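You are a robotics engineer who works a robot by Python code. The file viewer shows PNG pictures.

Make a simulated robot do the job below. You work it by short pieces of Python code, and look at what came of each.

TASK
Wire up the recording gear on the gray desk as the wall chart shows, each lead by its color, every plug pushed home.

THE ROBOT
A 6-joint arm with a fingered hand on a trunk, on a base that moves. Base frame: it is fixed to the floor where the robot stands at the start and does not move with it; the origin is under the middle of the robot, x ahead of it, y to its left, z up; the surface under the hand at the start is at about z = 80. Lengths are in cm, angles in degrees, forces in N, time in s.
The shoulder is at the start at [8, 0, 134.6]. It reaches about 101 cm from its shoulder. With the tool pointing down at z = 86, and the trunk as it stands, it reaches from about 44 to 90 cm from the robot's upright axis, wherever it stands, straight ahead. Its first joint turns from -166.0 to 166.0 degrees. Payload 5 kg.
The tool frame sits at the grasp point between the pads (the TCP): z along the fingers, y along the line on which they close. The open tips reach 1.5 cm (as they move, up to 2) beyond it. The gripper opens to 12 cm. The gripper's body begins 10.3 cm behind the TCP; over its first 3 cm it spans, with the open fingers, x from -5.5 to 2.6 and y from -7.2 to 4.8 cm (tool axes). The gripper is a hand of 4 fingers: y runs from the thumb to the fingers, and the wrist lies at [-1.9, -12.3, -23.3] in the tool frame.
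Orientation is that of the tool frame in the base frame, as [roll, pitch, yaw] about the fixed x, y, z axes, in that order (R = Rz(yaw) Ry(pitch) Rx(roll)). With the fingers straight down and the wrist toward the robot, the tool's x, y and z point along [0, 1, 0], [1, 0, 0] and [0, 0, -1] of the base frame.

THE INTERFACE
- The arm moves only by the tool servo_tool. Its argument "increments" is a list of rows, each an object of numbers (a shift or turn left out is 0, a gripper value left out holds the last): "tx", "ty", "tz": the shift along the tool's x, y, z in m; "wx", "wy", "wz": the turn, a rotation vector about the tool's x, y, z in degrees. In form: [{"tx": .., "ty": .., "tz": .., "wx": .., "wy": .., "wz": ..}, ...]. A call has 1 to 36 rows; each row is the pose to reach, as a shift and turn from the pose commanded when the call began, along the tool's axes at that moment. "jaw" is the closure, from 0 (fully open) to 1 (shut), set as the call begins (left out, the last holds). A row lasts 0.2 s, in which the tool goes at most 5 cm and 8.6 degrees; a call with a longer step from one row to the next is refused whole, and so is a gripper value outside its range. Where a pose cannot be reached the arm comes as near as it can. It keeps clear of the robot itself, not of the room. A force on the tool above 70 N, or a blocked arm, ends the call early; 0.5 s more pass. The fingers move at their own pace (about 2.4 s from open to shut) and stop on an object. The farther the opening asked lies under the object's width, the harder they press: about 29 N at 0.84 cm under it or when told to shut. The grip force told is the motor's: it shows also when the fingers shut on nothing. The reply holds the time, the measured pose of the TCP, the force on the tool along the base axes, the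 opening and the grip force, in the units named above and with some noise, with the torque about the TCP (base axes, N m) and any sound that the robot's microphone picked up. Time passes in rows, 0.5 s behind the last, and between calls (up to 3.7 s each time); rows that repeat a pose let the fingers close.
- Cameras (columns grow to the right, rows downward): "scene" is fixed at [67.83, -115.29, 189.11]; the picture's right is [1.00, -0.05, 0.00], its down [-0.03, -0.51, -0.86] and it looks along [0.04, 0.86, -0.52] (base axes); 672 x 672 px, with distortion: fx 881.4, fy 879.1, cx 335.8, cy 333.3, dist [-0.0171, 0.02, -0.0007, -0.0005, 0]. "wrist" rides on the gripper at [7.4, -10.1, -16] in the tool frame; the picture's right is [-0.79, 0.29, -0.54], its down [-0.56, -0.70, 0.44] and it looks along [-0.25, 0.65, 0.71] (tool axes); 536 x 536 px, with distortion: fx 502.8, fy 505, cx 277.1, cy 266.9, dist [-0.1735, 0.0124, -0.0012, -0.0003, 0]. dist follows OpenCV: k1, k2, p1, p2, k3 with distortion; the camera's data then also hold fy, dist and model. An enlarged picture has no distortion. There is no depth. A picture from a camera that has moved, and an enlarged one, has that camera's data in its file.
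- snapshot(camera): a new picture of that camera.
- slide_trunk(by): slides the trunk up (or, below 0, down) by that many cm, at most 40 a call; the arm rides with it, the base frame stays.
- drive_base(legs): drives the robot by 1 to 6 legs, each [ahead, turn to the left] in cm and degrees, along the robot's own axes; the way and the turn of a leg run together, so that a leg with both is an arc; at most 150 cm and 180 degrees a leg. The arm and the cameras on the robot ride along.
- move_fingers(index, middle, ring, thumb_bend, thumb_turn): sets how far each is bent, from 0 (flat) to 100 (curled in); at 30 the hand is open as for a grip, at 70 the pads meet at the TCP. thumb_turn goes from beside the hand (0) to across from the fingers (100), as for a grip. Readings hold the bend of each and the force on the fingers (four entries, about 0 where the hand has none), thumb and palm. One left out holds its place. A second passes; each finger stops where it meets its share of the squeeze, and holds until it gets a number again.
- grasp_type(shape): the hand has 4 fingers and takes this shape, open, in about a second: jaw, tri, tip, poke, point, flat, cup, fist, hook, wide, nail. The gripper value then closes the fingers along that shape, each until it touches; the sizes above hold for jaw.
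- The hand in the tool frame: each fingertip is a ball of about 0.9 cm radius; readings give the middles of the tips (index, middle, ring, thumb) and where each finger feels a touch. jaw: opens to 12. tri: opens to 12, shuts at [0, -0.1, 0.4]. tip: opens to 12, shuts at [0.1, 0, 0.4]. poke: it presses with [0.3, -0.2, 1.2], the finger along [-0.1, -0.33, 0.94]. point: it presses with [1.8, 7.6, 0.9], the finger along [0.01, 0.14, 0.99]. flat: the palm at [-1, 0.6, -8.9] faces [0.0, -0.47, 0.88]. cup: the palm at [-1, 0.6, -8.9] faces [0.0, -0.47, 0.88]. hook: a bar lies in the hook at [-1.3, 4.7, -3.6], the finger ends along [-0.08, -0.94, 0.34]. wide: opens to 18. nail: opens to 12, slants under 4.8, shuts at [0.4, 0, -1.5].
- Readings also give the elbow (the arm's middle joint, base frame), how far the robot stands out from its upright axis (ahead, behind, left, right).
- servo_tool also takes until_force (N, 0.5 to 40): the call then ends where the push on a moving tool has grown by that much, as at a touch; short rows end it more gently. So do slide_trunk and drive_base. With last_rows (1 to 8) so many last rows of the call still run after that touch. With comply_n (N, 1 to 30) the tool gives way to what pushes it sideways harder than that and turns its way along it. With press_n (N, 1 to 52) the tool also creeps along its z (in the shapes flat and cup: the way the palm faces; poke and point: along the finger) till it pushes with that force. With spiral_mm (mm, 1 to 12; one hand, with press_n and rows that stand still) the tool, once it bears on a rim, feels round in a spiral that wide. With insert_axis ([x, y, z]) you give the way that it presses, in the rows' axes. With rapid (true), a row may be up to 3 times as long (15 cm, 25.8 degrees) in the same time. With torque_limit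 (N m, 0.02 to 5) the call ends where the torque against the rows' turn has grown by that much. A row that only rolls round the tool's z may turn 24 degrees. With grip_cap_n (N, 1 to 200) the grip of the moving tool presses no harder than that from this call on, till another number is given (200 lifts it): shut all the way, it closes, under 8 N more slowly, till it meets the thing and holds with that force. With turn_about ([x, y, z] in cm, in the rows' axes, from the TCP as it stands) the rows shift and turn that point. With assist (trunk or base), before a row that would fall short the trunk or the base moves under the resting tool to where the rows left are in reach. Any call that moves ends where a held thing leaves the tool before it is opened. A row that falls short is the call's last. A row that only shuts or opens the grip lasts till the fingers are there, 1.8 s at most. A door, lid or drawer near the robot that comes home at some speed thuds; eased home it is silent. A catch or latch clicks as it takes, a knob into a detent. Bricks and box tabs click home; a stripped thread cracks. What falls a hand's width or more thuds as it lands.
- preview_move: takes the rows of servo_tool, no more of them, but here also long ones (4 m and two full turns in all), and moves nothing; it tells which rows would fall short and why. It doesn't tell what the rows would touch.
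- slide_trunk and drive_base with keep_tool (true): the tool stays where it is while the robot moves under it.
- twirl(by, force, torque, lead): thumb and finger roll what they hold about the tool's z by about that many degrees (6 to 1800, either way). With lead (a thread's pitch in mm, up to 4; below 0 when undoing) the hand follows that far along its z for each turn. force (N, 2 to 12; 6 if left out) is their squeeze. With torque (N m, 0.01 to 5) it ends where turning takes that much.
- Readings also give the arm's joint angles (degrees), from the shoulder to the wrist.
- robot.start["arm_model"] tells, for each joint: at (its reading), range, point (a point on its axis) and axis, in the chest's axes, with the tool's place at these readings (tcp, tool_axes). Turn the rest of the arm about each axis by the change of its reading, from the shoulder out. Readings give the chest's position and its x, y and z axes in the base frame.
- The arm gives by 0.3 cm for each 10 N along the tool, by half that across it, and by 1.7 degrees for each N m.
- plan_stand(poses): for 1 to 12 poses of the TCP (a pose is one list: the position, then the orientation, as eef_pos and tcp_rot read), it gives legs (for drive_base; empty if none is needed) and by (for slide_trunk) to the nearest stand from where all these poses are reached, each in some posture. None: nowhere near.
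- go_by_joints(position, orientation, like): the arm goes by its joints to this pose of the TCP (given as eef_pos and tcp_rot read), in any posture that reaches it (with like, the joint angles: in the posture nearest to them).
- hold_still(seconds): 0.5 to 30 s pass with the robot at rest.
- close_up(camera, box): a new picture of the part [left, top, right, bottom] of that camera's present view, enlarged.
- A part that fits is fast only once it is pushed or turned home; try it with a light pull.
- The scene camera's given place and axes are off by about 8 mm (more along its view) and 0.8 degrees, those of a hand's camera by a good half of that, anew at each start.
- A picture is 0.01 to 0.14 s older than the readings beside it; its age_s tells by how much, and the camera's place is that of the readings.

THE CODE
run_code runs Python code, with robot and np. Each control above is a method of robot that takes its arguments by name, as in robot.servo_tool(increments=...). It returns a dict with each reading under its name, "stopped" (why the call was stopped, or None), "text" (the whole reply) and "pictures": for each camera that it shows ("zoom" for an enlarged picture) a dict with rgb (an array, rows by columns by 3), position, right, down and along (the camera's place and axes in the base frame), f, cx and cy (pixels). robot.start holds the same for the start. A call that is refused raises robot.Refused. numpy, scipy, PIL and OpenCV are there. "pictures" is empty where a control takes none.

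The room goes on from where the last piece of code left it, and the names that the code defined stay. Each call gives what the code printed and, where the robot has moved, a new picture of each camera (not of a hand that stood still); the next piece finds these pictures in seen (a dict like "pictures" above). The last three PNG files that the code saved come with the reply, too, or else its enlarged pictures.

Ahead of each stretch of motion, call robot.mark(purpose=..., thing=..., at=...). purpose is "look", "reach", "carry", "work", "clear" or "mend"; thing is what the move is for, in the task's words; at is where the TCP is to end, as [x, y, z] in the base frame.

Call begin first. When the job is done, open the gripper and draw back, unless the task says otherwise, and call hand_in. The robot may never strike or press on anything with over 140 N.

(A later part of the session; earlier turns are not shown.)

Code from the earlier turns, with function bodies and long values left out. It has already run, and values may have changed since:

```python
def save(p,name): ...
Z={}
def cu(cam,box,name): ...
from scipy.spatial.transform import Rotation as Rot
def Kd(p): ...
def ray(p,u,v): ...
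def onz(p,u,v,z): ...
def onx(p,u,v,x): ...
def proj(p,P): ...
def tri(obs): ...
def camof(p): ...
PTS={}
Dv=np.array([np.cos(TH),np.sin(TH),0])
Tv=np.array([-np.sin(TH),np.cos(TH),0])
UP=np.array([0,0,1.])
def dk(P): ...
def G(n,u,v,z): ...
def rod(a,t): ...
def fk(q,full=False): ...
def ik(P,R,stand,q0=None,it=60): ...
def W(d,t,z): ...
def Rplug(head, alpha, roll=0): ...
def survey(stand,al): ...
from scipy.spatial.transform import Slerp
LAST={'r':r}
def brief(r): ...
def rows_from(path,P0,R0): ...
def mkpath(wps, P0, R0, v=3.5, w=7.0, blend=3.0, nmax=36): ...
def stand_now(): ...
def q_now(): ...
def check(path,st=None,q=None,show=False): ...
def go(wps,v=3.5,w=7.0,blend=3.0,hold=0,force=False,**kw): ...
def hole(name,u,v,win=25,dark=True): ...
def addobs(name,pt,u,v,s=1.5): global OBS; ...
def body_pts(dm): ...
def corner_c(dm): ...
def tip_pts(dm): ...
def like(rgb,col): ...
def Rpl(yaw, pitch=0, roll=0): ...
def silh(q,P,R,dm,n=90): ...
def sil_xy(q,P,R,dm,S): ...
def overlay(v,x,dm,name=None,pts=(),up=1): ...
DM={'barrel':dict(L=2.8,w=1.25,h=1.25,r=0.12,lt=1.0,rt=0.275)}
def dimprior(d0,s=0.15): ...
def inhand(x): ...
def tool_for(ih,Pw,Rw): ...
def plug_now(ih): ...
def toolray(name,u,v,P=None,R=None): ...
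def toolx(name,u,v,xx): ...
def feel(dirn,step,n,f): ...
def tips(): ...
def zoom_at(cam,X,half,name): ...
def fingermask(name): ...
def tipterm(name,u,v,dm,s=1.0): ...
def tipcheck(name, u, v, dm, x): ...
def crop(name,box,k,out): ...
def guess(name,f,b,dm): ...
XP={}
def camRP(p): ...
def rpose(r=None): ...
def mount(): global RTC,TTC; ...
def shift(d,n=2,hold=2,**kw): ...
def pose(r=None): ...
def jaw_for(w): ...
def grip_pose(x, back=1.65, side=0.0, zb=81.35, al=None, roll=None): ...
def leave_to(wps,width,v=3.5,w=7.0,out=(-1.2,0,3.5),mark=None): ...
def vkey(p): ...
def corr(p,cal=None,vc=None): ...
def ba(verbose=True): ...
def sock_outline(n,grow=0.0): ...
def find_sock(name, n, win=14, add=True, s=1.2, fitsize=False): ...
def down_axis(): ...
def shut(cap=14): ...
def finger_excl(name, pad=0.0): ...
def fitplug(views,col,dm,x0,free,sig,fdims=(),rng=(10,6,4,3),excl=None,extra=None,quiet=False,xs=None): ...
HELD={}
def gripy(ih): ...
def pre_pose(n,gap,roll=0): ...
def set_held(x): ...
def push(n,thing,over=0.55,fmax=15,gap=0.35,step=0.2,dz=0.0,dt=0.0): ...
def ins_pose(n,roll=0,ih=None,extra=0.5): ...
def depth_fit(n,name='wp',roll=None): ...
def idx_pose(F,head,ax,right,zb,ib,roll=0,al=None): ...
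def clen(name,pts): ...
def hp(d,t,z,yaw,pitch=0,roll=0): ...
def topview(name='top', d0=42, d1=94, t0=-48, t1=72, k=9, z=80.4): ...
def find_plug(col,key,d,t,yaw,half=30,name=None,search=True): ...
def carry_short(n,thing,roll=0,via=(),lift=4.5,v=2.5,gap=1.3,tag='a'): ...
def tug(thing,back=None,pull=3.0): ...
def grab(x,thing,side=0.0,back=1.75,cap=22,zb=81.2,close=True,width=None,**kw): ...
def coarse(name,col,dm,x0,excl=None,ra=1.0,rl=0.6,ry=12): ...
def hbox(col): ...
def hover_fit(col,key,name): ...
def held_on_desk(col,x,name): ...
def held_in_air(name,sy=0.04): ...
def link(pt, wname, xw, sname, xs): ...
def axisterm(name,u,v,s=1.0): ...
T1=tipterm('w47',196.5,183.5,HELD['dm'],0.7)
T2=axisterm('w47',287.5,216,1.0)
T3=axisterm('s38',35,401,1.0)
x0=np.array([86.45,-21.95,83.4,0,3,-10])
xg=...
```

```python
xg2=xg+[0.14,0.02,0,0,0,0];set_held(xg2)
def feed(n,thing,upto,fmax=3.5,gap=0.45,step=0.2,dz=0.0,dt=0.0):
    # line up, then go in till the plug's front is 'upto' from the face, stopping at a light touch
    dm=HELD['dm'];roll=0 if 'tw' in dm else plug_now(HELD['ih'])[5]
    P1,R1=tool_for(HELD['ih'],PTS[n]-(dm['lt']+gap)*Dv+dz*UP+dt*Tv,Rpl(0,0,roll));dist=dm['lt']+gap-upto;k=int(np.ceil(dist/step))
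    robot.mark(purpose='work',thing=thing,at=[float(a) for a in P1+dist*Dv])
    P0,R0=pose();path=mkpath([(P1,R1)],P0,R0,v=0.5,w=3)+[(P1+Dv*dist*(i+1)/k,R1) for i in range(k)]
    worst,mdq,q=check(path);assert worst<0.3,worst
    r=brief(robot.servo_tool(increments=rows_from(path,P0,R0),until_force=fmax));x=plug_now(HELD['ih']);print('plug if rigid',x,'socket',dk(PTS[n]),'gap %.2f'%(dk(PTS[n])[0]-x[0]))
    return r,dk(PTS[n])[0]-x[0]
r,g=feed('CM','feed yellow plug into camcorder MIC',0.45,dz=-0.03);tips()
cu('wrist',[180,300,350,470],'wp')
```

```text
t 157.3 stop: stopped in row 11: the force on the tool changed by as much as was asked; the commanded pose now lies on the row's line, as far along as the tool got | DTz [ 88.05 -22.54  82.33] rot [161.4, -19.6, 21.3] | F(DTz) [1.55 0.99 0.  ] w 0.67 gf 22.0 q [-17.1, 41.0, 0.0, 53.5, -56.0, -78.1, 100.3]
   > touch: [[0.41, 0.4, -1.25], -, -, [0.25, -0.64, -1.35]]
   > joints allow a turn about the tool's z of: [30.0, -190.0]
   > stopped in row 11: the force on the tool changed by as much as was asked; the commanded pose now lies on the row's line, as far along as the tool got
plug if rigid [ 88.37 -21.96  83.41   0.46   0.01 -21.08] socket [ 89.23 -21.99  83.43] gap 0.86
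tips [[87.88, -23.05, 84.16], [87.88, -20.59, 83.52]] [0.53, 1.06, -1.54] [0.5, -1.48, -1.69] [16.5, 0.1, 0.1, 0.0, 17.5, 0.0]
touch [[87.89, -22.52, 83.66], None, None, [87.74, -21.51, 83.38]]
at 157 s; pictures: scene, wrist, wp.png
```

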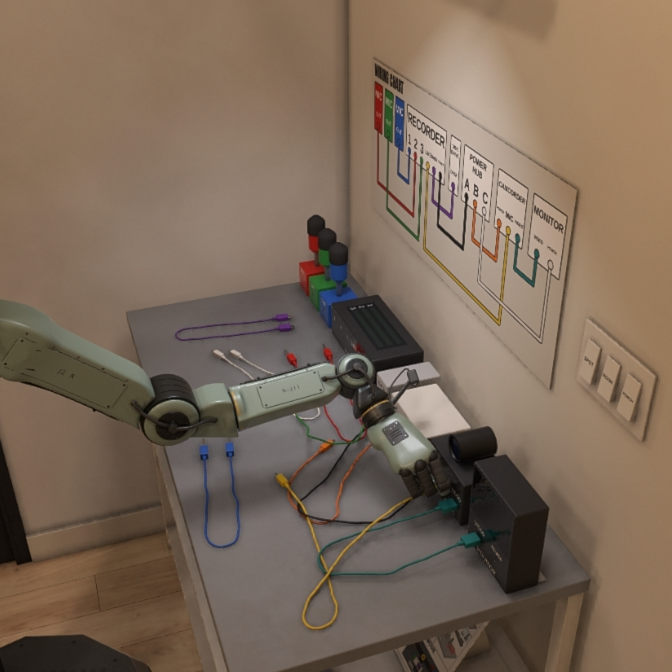

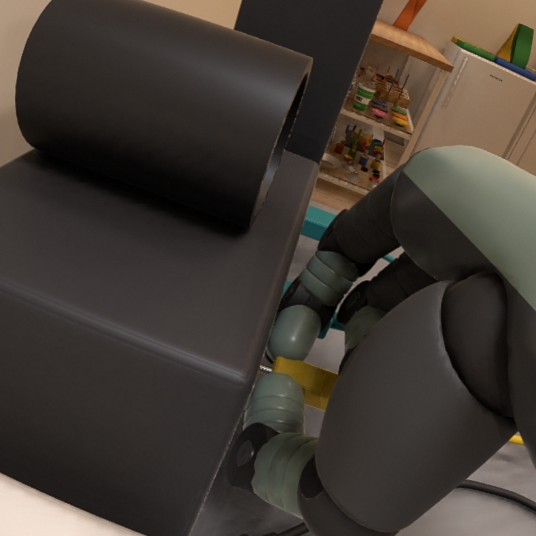

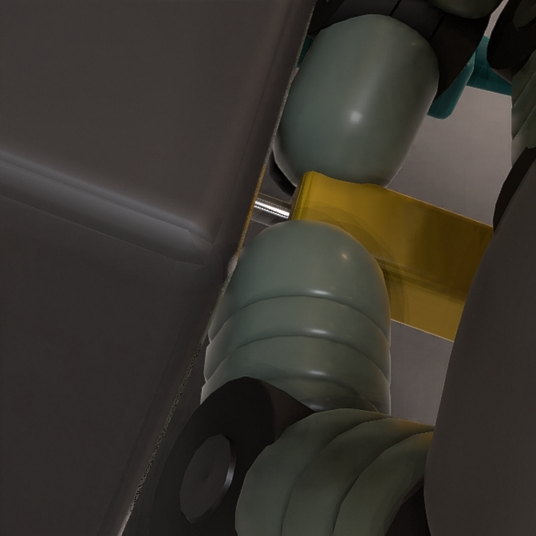

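```python
r=shift(0.75*Dv,5,1,until_force=9);tips();print(plug_now(HELD['ih']))
cu('wrist',[180,300,350,470],'wp')
```

```text
t 159.1 stop: stopped in row 6: the force on the tool changed by as much as was asked; the commanded pose now lies on the row's line, as far along as the tool got | DTz [ 88.37 -22.65  82.39] rot [161.2, -19.9, 21.3] | F(DTz) [-3.37  1.64  1.8 ] w 0.73 gf 22.2 q [-17.1, 41.8, 0.0, 51.7, -56.2, -77.5, 101.2]
   > touch: [[0.41, 0.51, -1.23], -, -, [0.18, -0.66, -1.34]]
   > joints allow a turn about the tool's z of: [20.0, -180.0]
   > stopped in row 6: the force on the tool changed by as much as was asked; the commanded pose now lies on the row's line, as far along as the tool got
tips [[88.26, -23.14, 84.15], [88.21, -20.67, 83.57]] [0.53, 1.06, -1.54] [0.47, -1.47, -1.78] [18.1, 0.0, 0.0, 0.1, 18.8, 0.0]
touch [[88.27, -22.72, 83.66], None, None, [88.06, -21.59, 83.33]]
[ 88.75 -22.05  83.4    0.39   0.22 -21.19]
at 159 s; pictures: scene, wrist, wp.png
```

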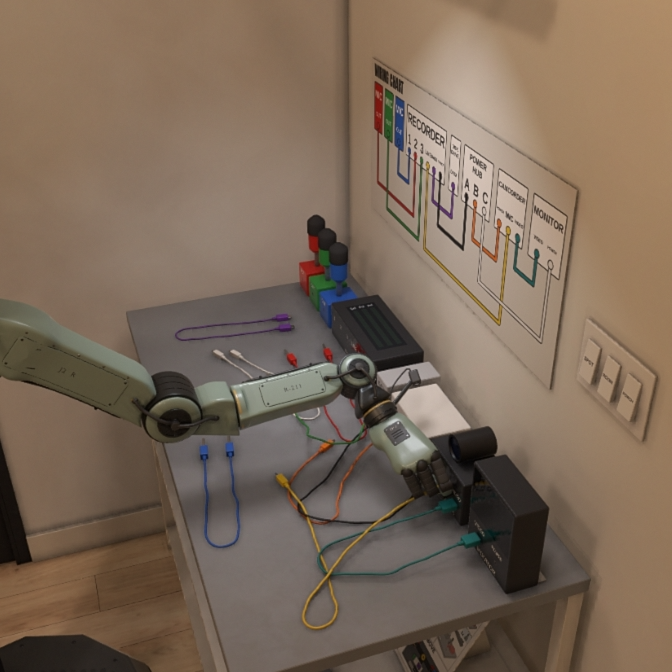

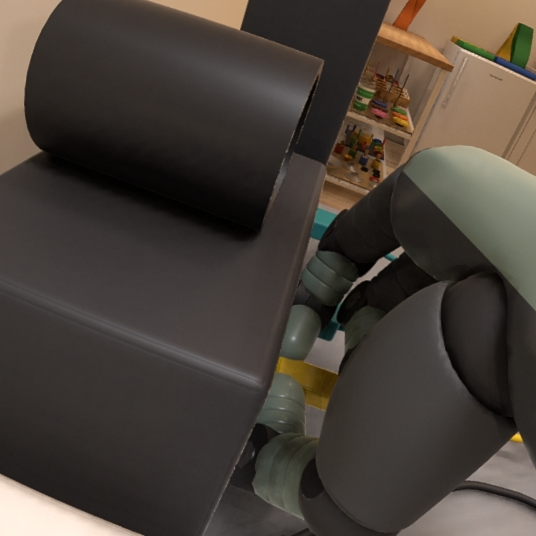

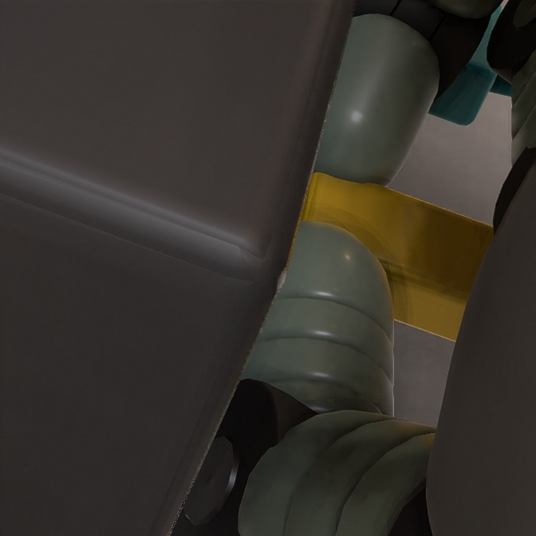

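```python
robot.mark(purpose='mend',thing='take the yellow plug further back',at=[float(a) for a in pose()[0]-1.4*Dv])
brief(robot.servo_tool(increments=[dict(tx=0)],jaw=jaw_for(1.9)))
r=shift(-1.5*Dv+0.05*Tv-0.1*UP,3,0)
cu('wrist',[180,300,350,470],'wp')
xg,_=fitplug(['wp'],'yellow',HELD['dm'],[88.75,-21.99,83.43,0,0,-21],[0,1,2,3,4,5],[1,.1,.1,4,3,5],rng=(16,10,6,3),excl=finger_excl('wp'));overlay('wp',xg,HELD['dm'],pts=[PTS['CM']]);print(inhand(xg)[0])
```

```text
t 160.6 stop: None | DTz [ 88.43 -22.62  82.14] rot [161.3, -19.7, 21.3] | F(DTz) [-1.06 -0.41  1.  ] w 2.18 gf 6.3 q [-17.1, 41.9, 0.0, 51.4, -56.1, -77.4, 101.3]
   > mean force: [-1.81, -0.15, 0.71]
   > touch: [-, -, -, [1.23, -2.14, -1.25]]
   > joints allow a turn about the tool's z of: [20.0, -180.0]
t 161.6 stop: None | DTz [ 86.86 -22.45  82.06] rot [161.3, -19.7, 21.3] | F(DTz) [-0.61  0.39  0.1 ] w 1.96 gf 0.0 q [-17.2, 38.8, 0.0, 57.0, -55.7, -78.9, 99.1]
   > joints allow a turn about the tool's z of: [30.0, -190.0]
fit [ 88.53 -21.93  83.34  -0.99   0.27 -20.16] {} n [58] med 0.33 sd [0.01, 0.06, 0.05, 1.46, 1.25, 1.57]
[ 2.07 -0.16 -0.74]
at 162 s; pictures: scene, wrist, wp.png, wp_o.png
```

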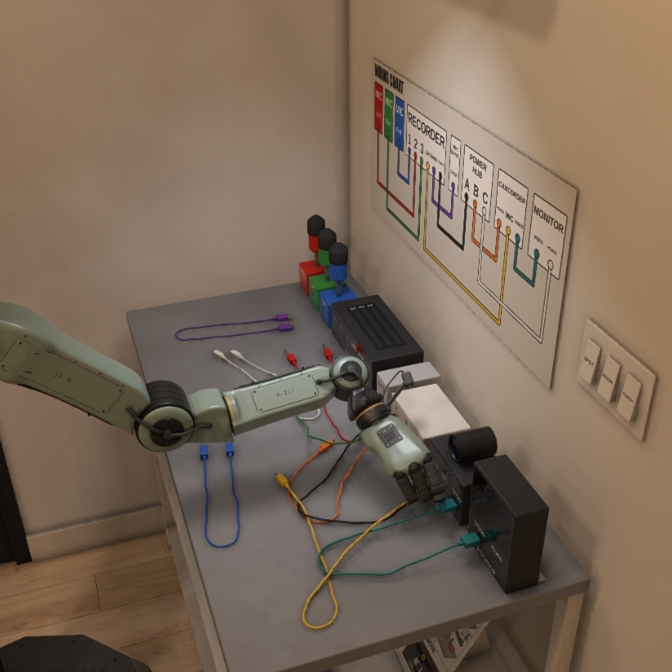

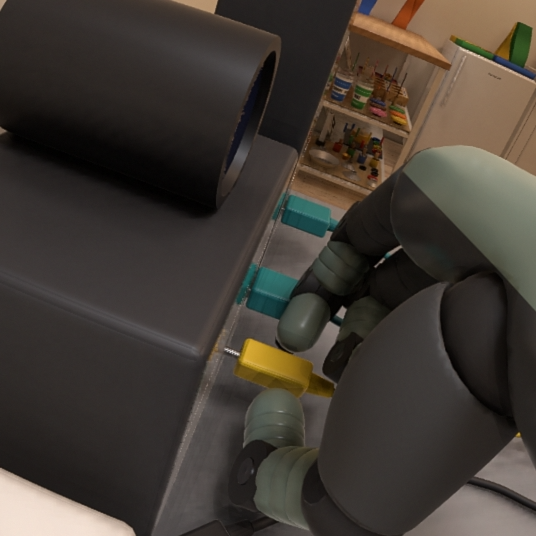

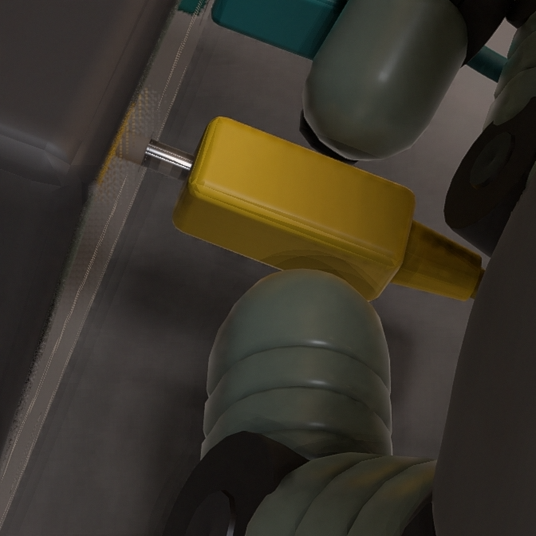

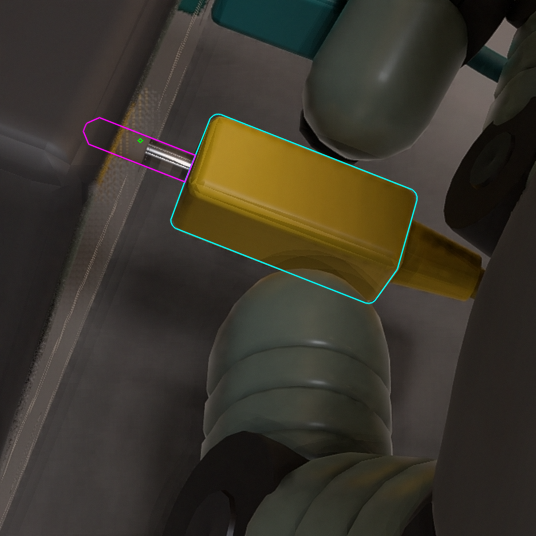

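```python
robot.mark(purpose='work',thing='push yellow plug into camcorder MIC',at=[float(a) for a in pose()[0]+0.7*Dv])
r=brief(robot.servo_tool(increments=[dict(tx=0)],jaw=1.0,grip_cap_n=26));tips()
r=shift(1.5*Dv,8,0,until_force=18);tips()
cu('wrist',[180,300,350,470],'wp')
```

```text
t 162.9 stop: None | DTz [ 86.87 -22.51  82.04] rot [161.2, -19.7, 21.2] | F(DTz) [ 0.8 -1.5  0.3] w 0.64 gf 25.8 q [-17.2, 38.9, 0.0, 56.9, -55.7, -79.0, 99.3]
   > mean force: [-0.08, -0.76, 0.55]
   > touch: [[0.54, 0.5, -1.3], -, -, [0.28, -0.73, -1.49]]
   > joints allow a turn about the tool's z of: [30.0, -190.0]
tips [[86.91, -23.04, 83.93], [86.56, -20.63, 83.34]] [0.62, 1.1, -1.53] [0.27, -1.36, -1.84] [22.1, 0.1, 0.0, 0.1, 20.8, 0.0]
touch [[86.93, -22.55, 83.51], None, None, [86.67, -21.34, 83.22]]
t 164.8 stop: None | DTz [ 87.75 -22.54  82.05] rot [161.3, -19.7, 20.9] | F(DTz) [-14.09  -0.66   1.1 ] w 0.68 gf 26.0 q [-17.1, 41.0, 0.0, 52.6, -56.2, -77.9, 101.2]
   > touch: [[0.49, 0.53, -1.35], -, -, [0.2, -0.57, -1.64]]
   > joints allow a turn about the tool's z of: [20.0, -180.0]
   > heard: snap
tips [[87.72, -23.09, 83.88], [87.31, -20.84, 83.3]] [0.54, 1.02, -1.48] [0.11, -1.28, -1.77] [23.5, 0.1, 0.0, 0.1, 22.2, 0.0]
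touch [[87.74, -22.67, 83.6], None, None, [87.41, -21.55, 83.43]]
at 165 s; pictures: scene, wrist, wp.png
```

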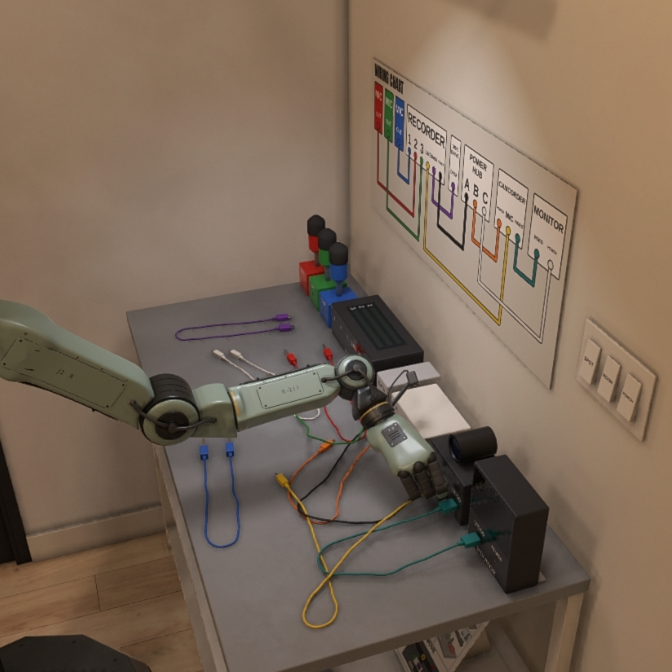

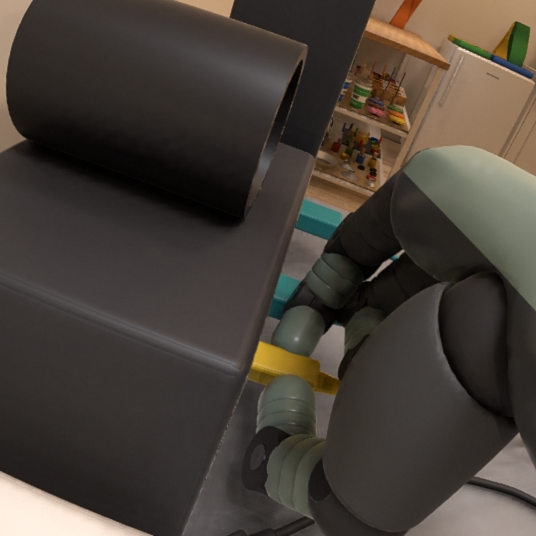

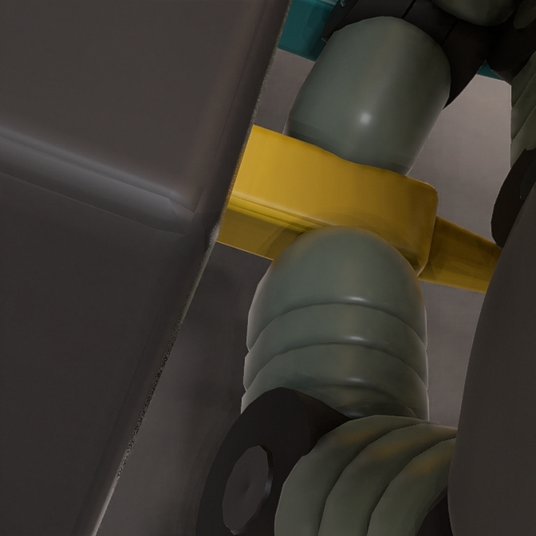

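```python
r=tug('the yellow plug');tips()
x=find_plug('white','w2',64.5,40,110)
x=find_plug('white','w1',60.7,41.3,110,half=56)
print(Rpl(x[3]).T@(W(*XP['w2'][:3])-W(*x[:3])))
cu('scene',[200,335,380,465],'s39')
```

```text
t 165.9 stop: None | DTz [ 87.53 -22.59  82.04] rot [161.2, -19.6, 21.3] | F(DTz) [ 1.06 -0.63 -0.1 ] w 0.63 gf 25.9 q [-17.1, 40.1, 0.0, 54.8, -55.9, -78.4, 99.9]
   > mean force: [0.54, -0.64, -0.03]
   > touch: [[0.54, 0.53, -1.46], -, -, [0.24, -0.69, -1.39]]
   > joints allow a turn about the tool's z of: [30.0, -190.0]
tips [[87.54, -23.1, 83.84], [87.2, -20.68, 83.28]] [0.54, 1.02, -1.48] [0.22, -1.44, -1.81] [23.1, 0.1, 0.0, 0.0, 21.7, 0.0]
touch [[87.56, -22.64, 83.67], None, None, [87.34, -21.52, 83.14]]
fit [ 64.68  39.94  80.55 117.52   0.     0.  ] {} n [82] med 0.14 sd [0.01, 0.02, 0.56]
fit [ 60.96  41.32  80.55 116.06   0.     0.  ] {} n [83] med 0.26 sd [0.02, 0.03, 1.0]
[-2.87 -2.74  0.  ]
at 166 s; pictures: scene, wrist, s_w1.png, s_w1_o.png, s39.png
```

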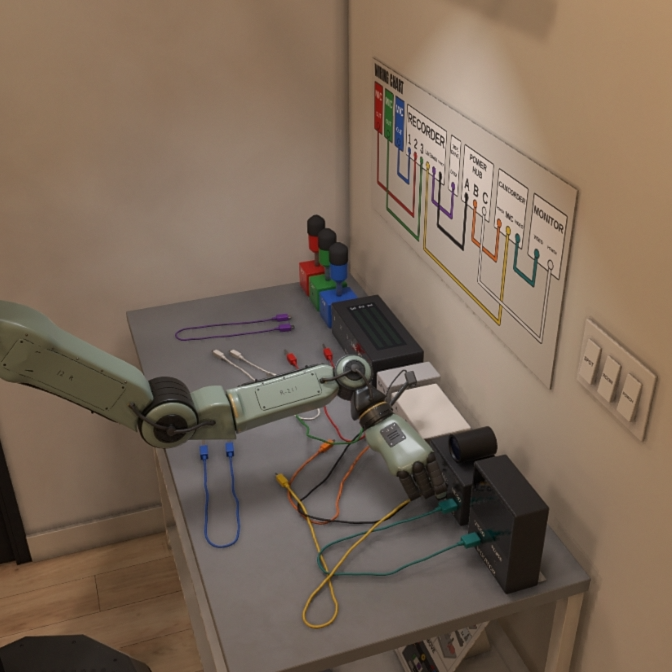

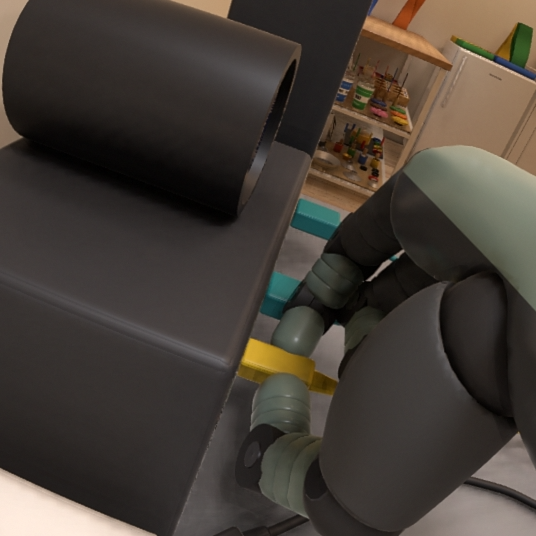

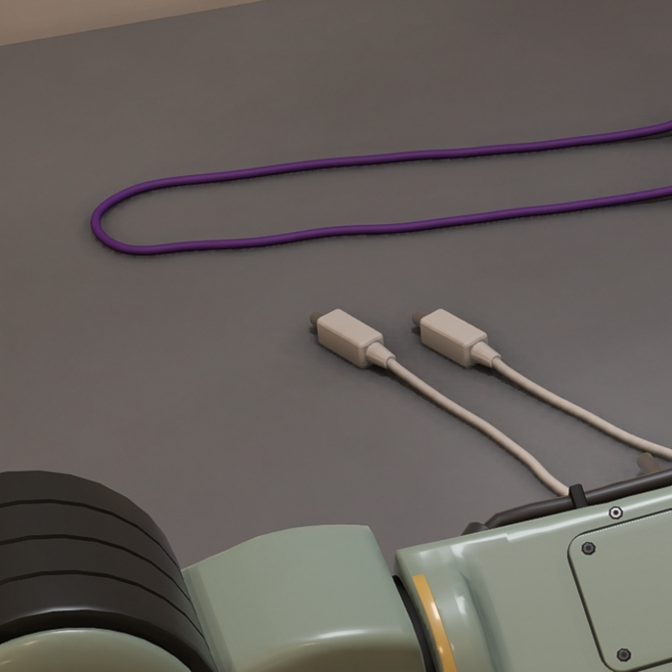

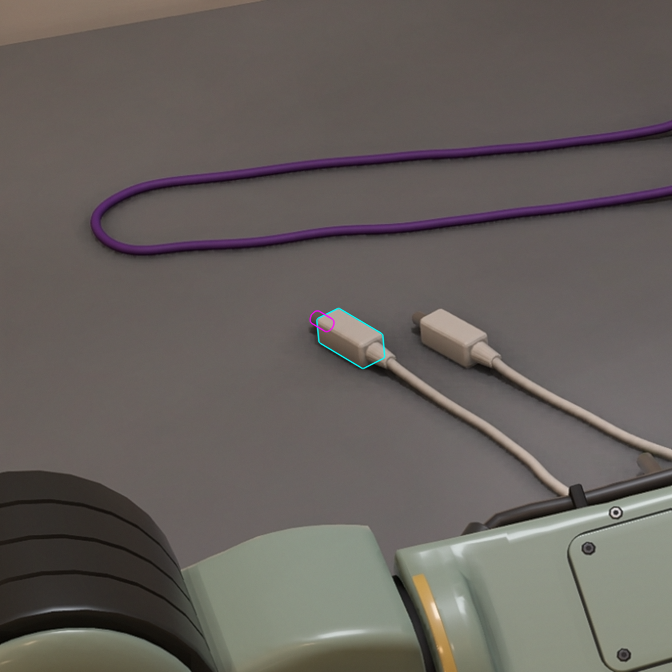

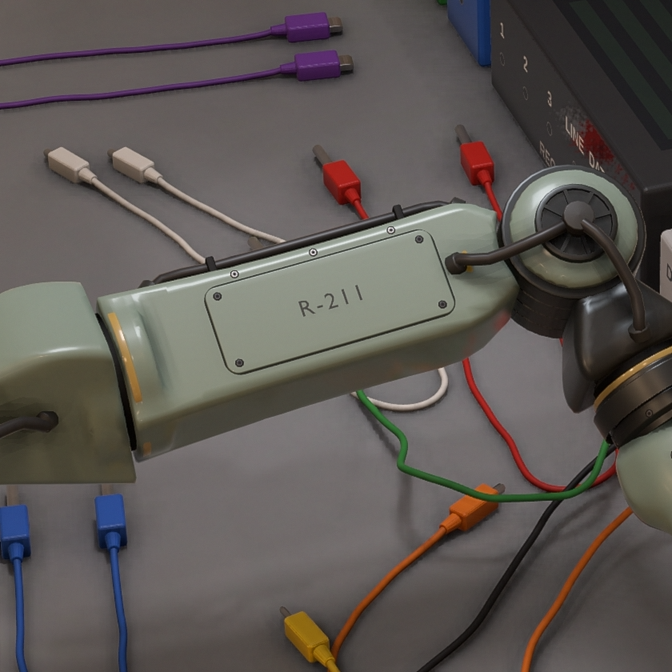

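```python
r=shift(-0.17*Dv,1,2)
def leave_to(wps,width,v=4,w=8,out=(-2,0,4),mark=None,then=None):
    P0,R0=pose();up=-R0[:,2]-(-R0[:,2]@Dv)*Dv;up/=np.linalg.norm(up)
    robot.mark(purpose='clear',thing='plugged lead',at=[float(a) for a in P0+out[0]*Dv+out[2]*up])
    brief(robot.servo_tool(increments=[dict(tx=0)],jaw=jaw_for(width)))
    if mark:robot.mark(purpose='reach',thing=mark,at=[float(a) for a in wps[-1][0]])
    P0,R0=pose()
    return go([(P0+out[0]*Dv+out[2]*up,R0)]+wps,v=v,w=w,blend=2.0)
Ph,Rh=grip_pose(XP['w2'],back=1.85,zb=82.9,roll=0)
P0,R0=pose();Rm=Slerp([0,1],Rot.from_matrix([R0,Rh]))([0.35]).as_matrix()[0]
r=leave_to([(W(77,-5,92),Rm),(Ph+[0,0,6],Rh),(Ph,Rh)],2.05,mark='white lead plug');tips()
x=hover_fit('white','w2','w49')
zoom_at('scene',PTS['CM']-1.5*Dv,40,'s40')
fitplug(['s40'],'yellow',DM['mini'],[*dk(PTS['CM']),0,0,-20],[0,2,3,4,5],[.5,.5,3,3,5],rng=(8,4,3));
```

```text
t 166.6 stop: None | DTz [ 87.48 -22.6   82.02] rot [161.2, -19.6, 21.3] | F(DTz) [ 4.02 -0.17  0.4 ] w 0.62 gf 26.5 q [-17.1, 39.9, 0.0, 55.1, -55.8, -78.4, 99.8]
   > mean force: [3.7, 0.93, 0.47]
   > touch: [[0.61, 0.52, -1.36], -, -, [0.39, -0.66, -1.5]]
   > joints allow a turn about the tool's z of: [30.0, -190.0]
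t 168.5 stop: None | DTz [ 87.45 -22.52  82.02] rot [161.2, -19.6, 21.3] | F(DTz) [-0.06 -0.19  0.1 ] w 2.21 gf 0.1 q [-17.2, 39.9, 0.0, 55.1, -55.9, -78.5, 99.8]
   > mean force: [0.48, 0.15, -0.55]
   > joints allow a turn about the tool's z of: [30.0, -190.0]
t 173.4 stop: None | DTz [65.51 38.62 81.49] rot [-179.9, -20.1, 134.1] | F(DTz) [ 0.42 -1.38  0.6 ] w 2.18 gf 0.0 q [-49.7, 24.0, 0.0, 89.8, 13.0, -74.3, 13.2]
   > joints allow a turn about the tool's z of: [120.0, -100.0]
tips [[67.21, 39.41, 82.96], [63.65, 37.35, 83.05]] [0.44, 2.01, -1.46] [0.3, -2.1, -1.6] [0.1, 0.1, 0.1, 0.0, 0.1, 0.0]
fit [ 64.75  39.99  80.55 117.58   0.     0.  ] {} n [56] med 0.24 sd [0.01, 0.01, 0.43]
moved by [0.07 0.05 0.   0.06 0.   0.  ]
fit [ 89.23 -21.99  83.46   0.57   0.39 -13.26] {} n [72] med 0.33 sd [0.03, 0.02, 1.61, 1.56, 2.03]
at 173 s; pictures: scene, wrist, w49.png, w49_o.png, s40.png
```

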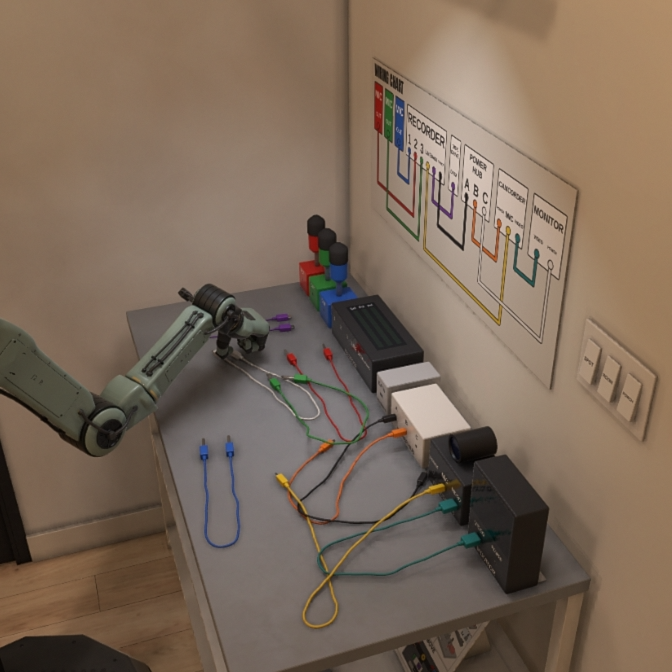

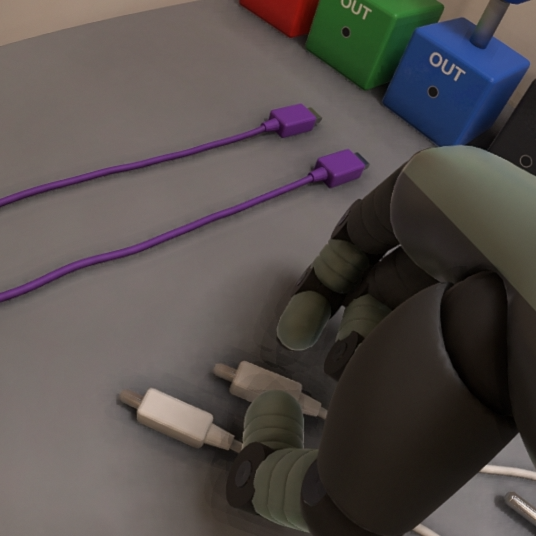

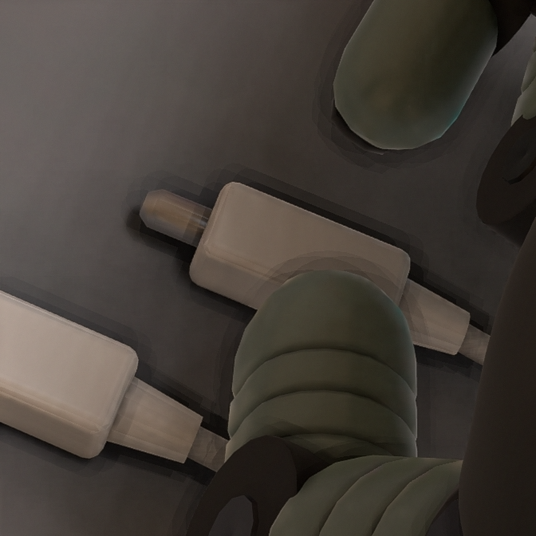

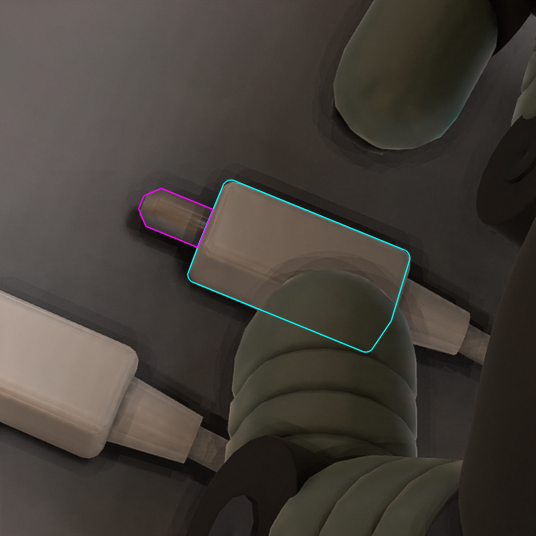

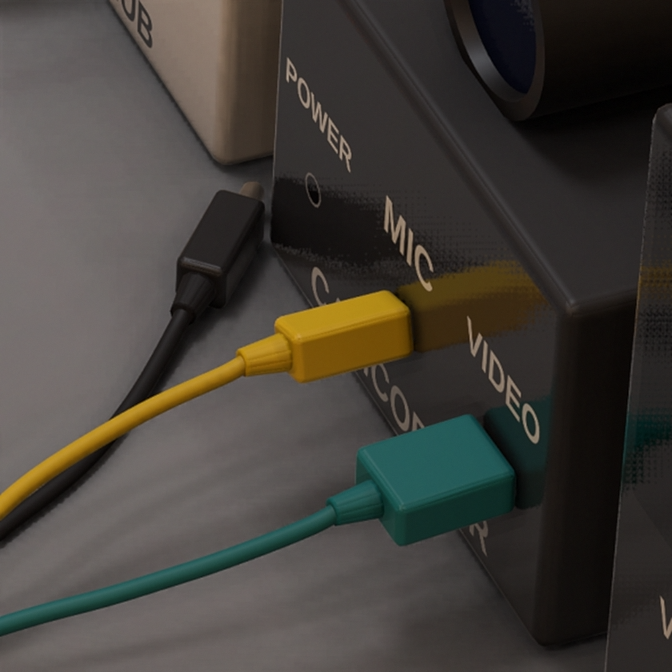

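```python
grab(x,'white lead plug',back=1.8,roll=1.0,close=False)
shut(24)
xg=held_on_desk('white',x,'w50')
```

```text
t 174.8 stop: None | DTz [65.66 38.75 79.65] rot [-178.9, -19.9, 133.8] | F(DTz) [0.04 0.82 0.3 ] w 2.18 gf 0.1 q [-49.8, 24.2, 0.0, 86.7, 12.9, -72.6, 12.8]
   > joints allow a turn about the tool's z of: [110.0, -90.0]
t 175.4 stop: None | DTz [65.65 38.73 79.55] rot [-179.0, -19.9, 134.0] | F(DTz) [-0.36 -0.83  1.5 ] w 2.17 gf 0.1 q [-49.8, 24.1, 0.0, 86.5, 12.9, -72.3, 12.8]
   > mean force: [-0.33, -0.36, 0.84]
   > joints allow a turn about the tool's z of: [110.0, -90.0]
tips [[67.4, 39.53, 80.93], [63.83, 37.49, 81.08]] [0.44, 2.01, -1.46] [0.3, -2.1, -1.6] [0.1, 0.0, 0.0, 0.1, 0.1, 0.0]
t 177.5 stop: None | DTz [65.6  38.74 79.56] rot [-179.0, -19.9, 134.0] | F(DTz) [-1.6   0.59  3.9 ] w 0.36 gf 23.7 q [-49.8, 24.0, 0.0, 86.6, 12.9, -72.3, 12.8]
   > mean force: [-0.76, 0.02, 2.79]
   > touch: [[0.12, 0.39, -0.96], -, -, [-0.01, -0.74, -1.05]]
   > joints allow a turn about the tool's z of: [110.0, -90.0]
tips [[66.41, 39.09, 80.88], [64.32, 37.6, 81.11]] [0.46, 1.0, -1.37] [0.18, -1.55, -1.67] [23.2, 0.0, 0.0, 0.1, 22.8, 0.1]
touch [[65.95, 38.65, 80.39], None, None, [65.01, 37.99, 80.45]]
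fit [ 64.33  39.75  80.55 124.31  -0.02   1.48] {'L': 2.761, 'w': 1.167, 'h': 1.161} n [46] med 0.37 sd [0.01, 0.01, 0.02, 0.57, 0.66, 1.67, 0.01, 0.01, 0.02]
in hand [ 1.79 -0.55 -0.51] touch [[0.12, 0.39, -0.96], None, None, [-0.01, -0.74, -1.05]]
at 178 s; pictures: scene, wrist, w50.png, w50_o.png
```

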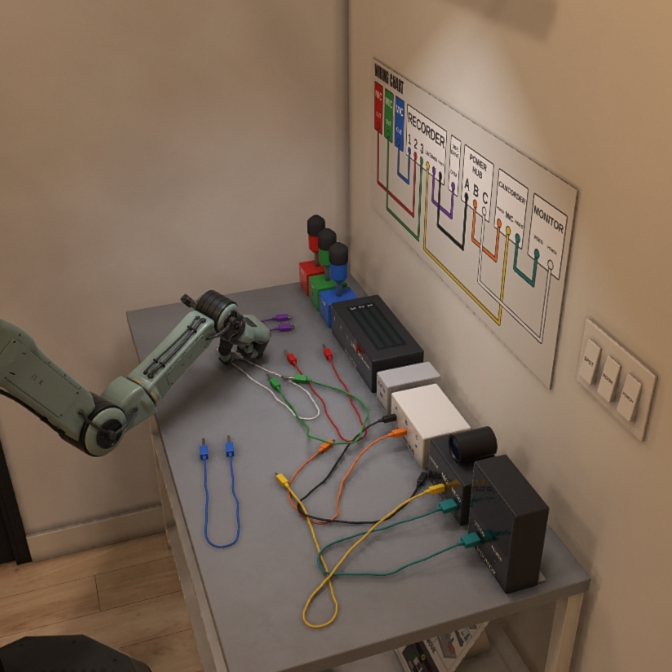

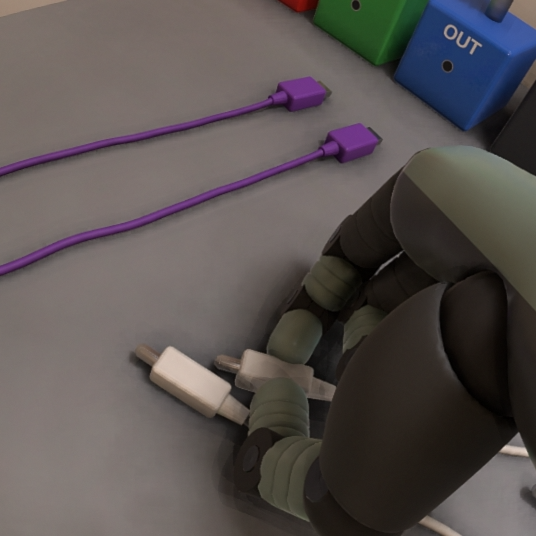

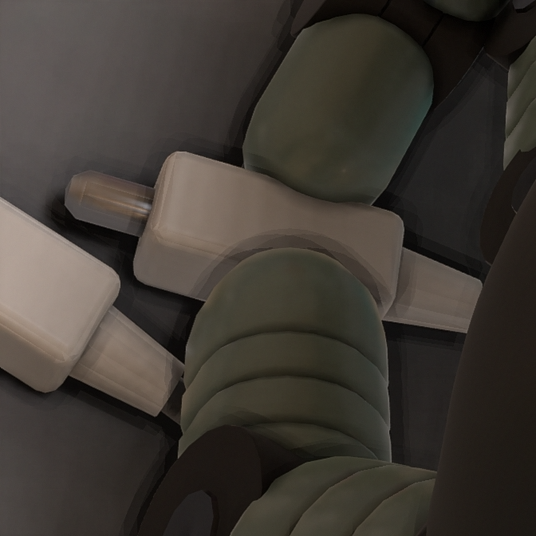

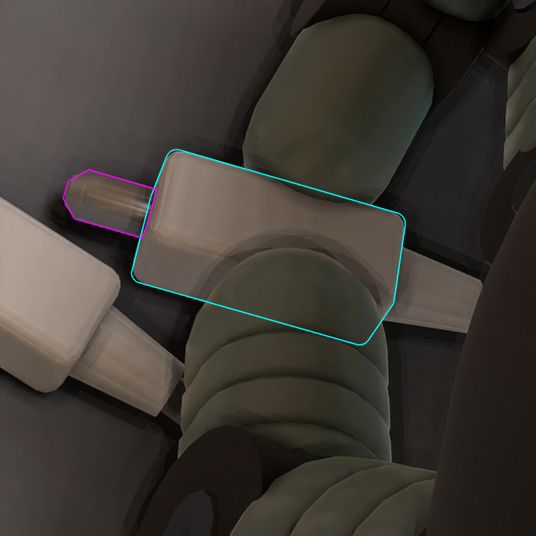

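```python
P0,R0=pose()
wps=[(P0+[0,0,3],R0),hp(68,33,102,110,40),hp(74,17,126,80,62)]
robot.mark(purpose='carry',thing='white lead, drawn up from under the green lead',at=[float(a) for a in wps[-1][0]])
r=go(wps,v=2.4,w=6,hold=1)
cu('scene',[190,290,400,500],'s41')
```

```text
t 182.7 stop: None | DTz [ 74.56  17.27 124.05] rot [-143.8, -79.9, 57.6] | F(DTz) [ 0.78  0.5  -0.4 ] w 0.33 gf 24.0 q [-19.3, 34.3, 0.0, 123.4, 37.2, -82.3, 76.4]
   > touch: [[0.12, 0.41, -0.92], -, -, [-0.09, -0.82, -1.15]]
   > joints allow a turn about the tool's z of: [40.0, -180.0]
at 183 s; pictures: scene, wrist, s41.png
```

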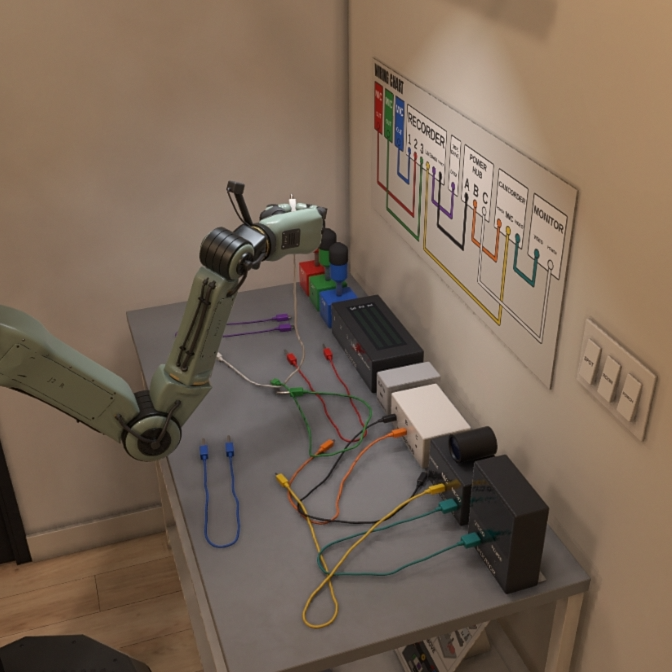

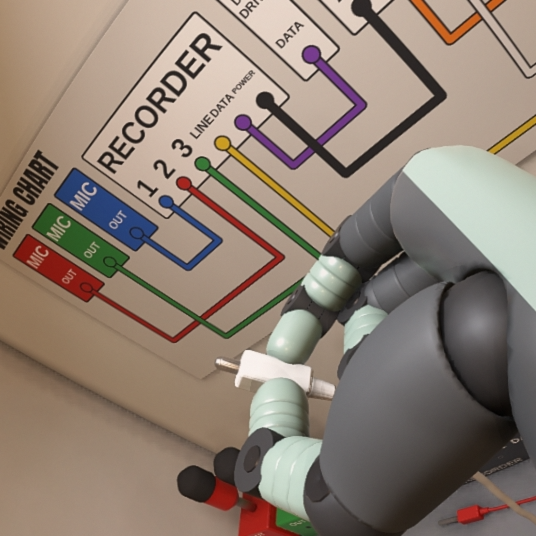

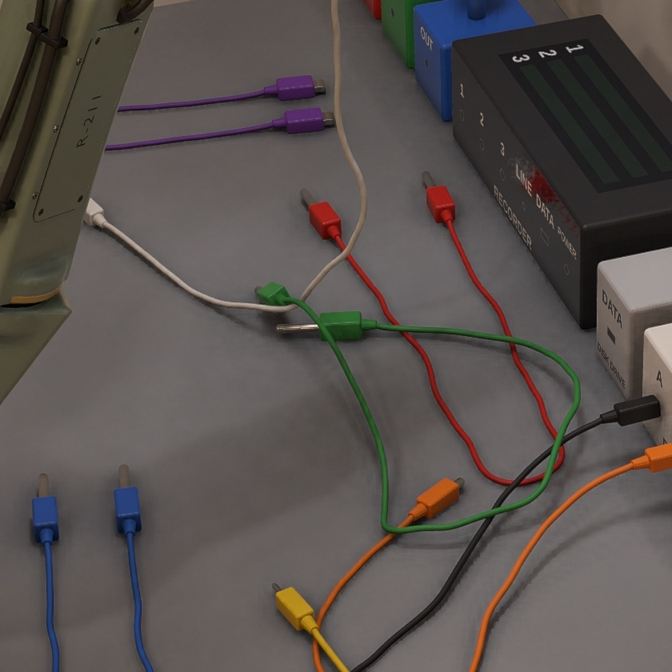

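```python
wps=[hp(73,27,137,80,66),hp(72,30,154,75,68)]
robot.mark(purpose='carry',thing='white lead, drawn up from under the green lead',at=[float(a) for a in wps[-1][0]])
r=go(wps,v=2.0,w=6,hold=2)
cu('scene',[190,290,400,500],'s42')
```

```text
t 187.1 stop: None | DTz [ 72.53  30.18 152.08] rot [-107.3, -83.5, 16.0] | F(DTz) [-1.41 -0.51 -0.9 ] w 0.33 gf 24.1 q [-39.6, 70.4, 0.0, 112.2, 12.5, -97.8, 94.4]
   > mean force: [-0.24, -0.28, 0.15]
   > touch: [[0.11, 0.43, -0.89], -, -, [0.01, -0.78, -1.11]]
   > joints allow a turn about the tool's z of: [30.0, -230.0]
at 187 s; pictures: scene, wrist, s42.png
```

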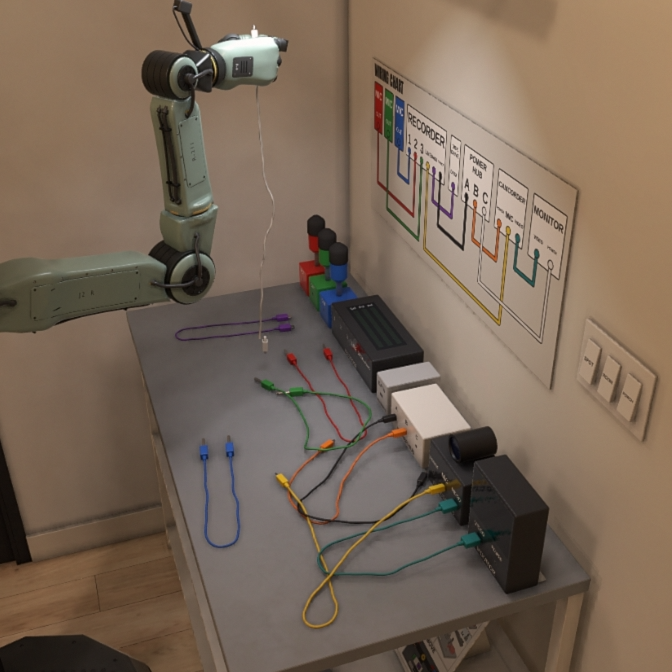

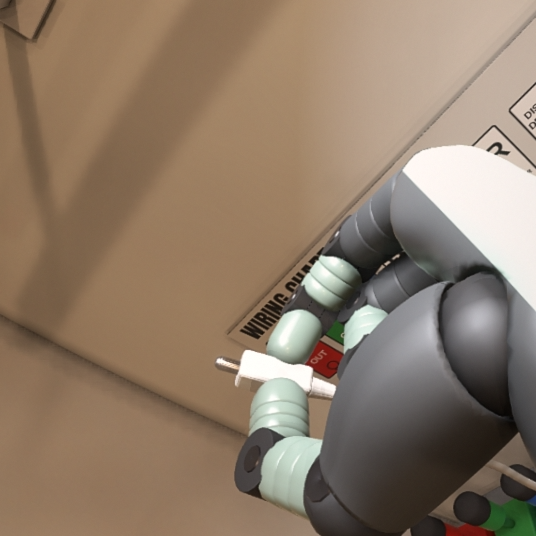

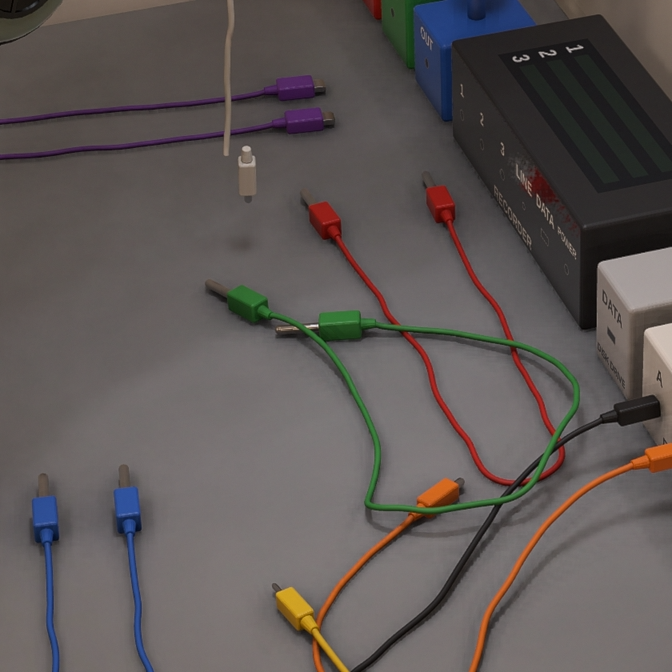

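```python
P0,R0=pose()
t=hp(64,9,153.5,75,68)
lay=[hp(63.5,8,150.5,75,68),hp(60,-8,135,72,64),hp(60,-25,118,50,52),hp(68,-38,102,22,30),hp(79,-41.5,88.5,4,6,6)]
Pt,Rt=pre_pose('MP',1.3,8);lay+=[(Pt-2*Dv+[0,0,1.0],Rt),(Pt,Rt)]
print(check([(P0,R0),t]+lay+[ins_pose('MP',8,extra=0.9)],show=True))
```

```text
[ 72.42  30.15 152.05] [-40.  70. 112.  12. -98.  94.] 0.0 elbow [ 51.  11. 118.] wrist [ 53.  12. 152.]
[ 64.47   9.32 151.65] [  -8.   71.  130.   47. -110.  109.] 0.0 elbow [ 54. -10. 119.] wrist [ 45.  -9. 152.]
[ 63.97   8.32 148.65] [  -6.   67.  134.   49. -109.  109.] 0.0 elbow [ 53. -12. 116.] wrist [ 45. -10. 149.]
[ 60.44  -7.83 133.12] [ 22.  43. 140.  71. -99.  93.] 0.0 elbow [ 39. -23. 101.] wrist [ 41. -25. 135.]
[ 60.22 -25.32 116.1 ] [ 37.  23. 135.  58. -97.  64.] 0.0 elbow [ 26. -20.  92.] wrist [ 36. -33. 123.]
[ 67.39 -38.64 100.28] [ 25.  19. 121.  12. -84.  56.] 0.01 elbow [ 27. -16.  91.] wrist [ 46. -33. 114.]
[ 77.59 -41.85  87.22] [ 11.  34.  83. -19. -83.  71.] 0.01 elbow [ 38. -16.  97.] wrist [ 66. -31. 109.]
[ 83.43 -41.73  83.3 ] [  7.  46.  56. -24. -78.  81.] 0.01 elbow [ 44. -17. 103.] wrist [ 75. -31. 106.]
[ 85.43 -41.73  82.3 ] [  6.  50.  47. -25. -73.  84.] 0.01 elbow [ 46. -18. 105.] wrist [ 77. -31. 105.]
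[ 88.58 -41.73  82.3 ] [  5.  59.  28. -27. -65.  89.] 0.01 elbow [ 49. -18. 111.] wrist [ 80. -31. 105.]
(np.float64(0.0077431759261793), np.float64(45.4312092591367), array([  5.42,  59.3 ,  27.68, -27.14, -64.72,  89.17]))
at 191 s; pictures: none, as the robot has not moved
```

```python
o,d=ray(corr(Z['s4']),458,295);print('monitor top',dk(o+d*(89.4-o@Dv)/(d@Dv)))
Pe,Re=ins_pose('MP',8);print('camera',dk(Pe+Re@[7.4,-10.1,-16]))
def glide(t,n):
    P0,R0=pose();s=(np.arange(1,n+1)/n);s=np.clip(s-np.sin(2*np.pi*s)/(2*np.pi),0,1);sl=Slerp([0,1],Rot.from_matrix([R0,t[1]]))
    path=[(P0+(t[0]-P0)*a,sl([a]).as_matrix()[0]) for a in s];assert check(path)[0]<0.3
    return brief(robot.servo_tool(increments=rows_from(path,P0,R0)))
robot.mark(purpose='carry',thing='white lead plug to monitor POWER',at=[float(a) for a in Pt])
glide(t,17)
r=go(lay,v=3.0,w=7,blend=3);tips()
xg=held_in_air('air_MP');zoom_at('scene',PTS['MP']-1.2*Dv,28,'sc_MP');overlay('sc_MP',xg,HELD['dm'],pts=[PTS['MP']]);print('socket',dk(PTS['MP']))
```

```text
monitor top [ 89.4  -45.34  96.89]
camera [ 90.85 -34.26 101.01]
t 194.5 stop: None | DTz [ 64.47   9.41 151.68] rot [-106.4, -83.5, 15.2] | F(DTz) [-0.74  0.33 -0.7 ] w 0.31 gf 23.4 q [-8.4, 71.3, 0.0, 129.9, 47.1, -110.2, 109.2]
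   > touch: [[0.1, 0.34, -0.91], -, -, [0.02, -0.81, -1.16]]
   > joints allow a turn about the tool's z of: [0.0, -210.0]
t 202.0 stop: None | DTz [ 85.38 -41.93  82.54] rot [-172.4, -18.7, 7.5] | F(DTz) [-1.48 -0.39  1.1 ] w 0.29 gf 24.7 q [6.6, 50.1, 0.0, 46.9, -25.2, -73.3, 83.1]
   > touch: [[0.14, 0.41, -0.87], -, -, [0.01, -0.82, -1.15]]
   > joints allow a turn about the tool's z of: [20.0, -120.0]
tips [[85.16, -43.12, 83.61], [85.09, -40.59, 84.25]] [0.43, 1.01, -1.25] [0.18, -1.55, -1.67] [20.9, 0.0, 0.0, 0.0, 21.0, 0.0]
touch [[85.09, -42.46, 83.24], None, None, [85.02, -41.25, 83.62]]
fit [ 86.85 -41.81  83.59  -1.29  -0.69   7.92] {} n [39] med 0.58 sd [0.01, 0.02, 0.06, 0.8, 1.19, 1.24]
expected [ 86.86 -41.74  83.55   0.12  -0.29   7.8 ]
socket [ 89.24 -41.52  83.43]
at 202 s; pictures: scene, wrist, air_MP_o.png, sc_MP.png, sc_MP_o.png
```

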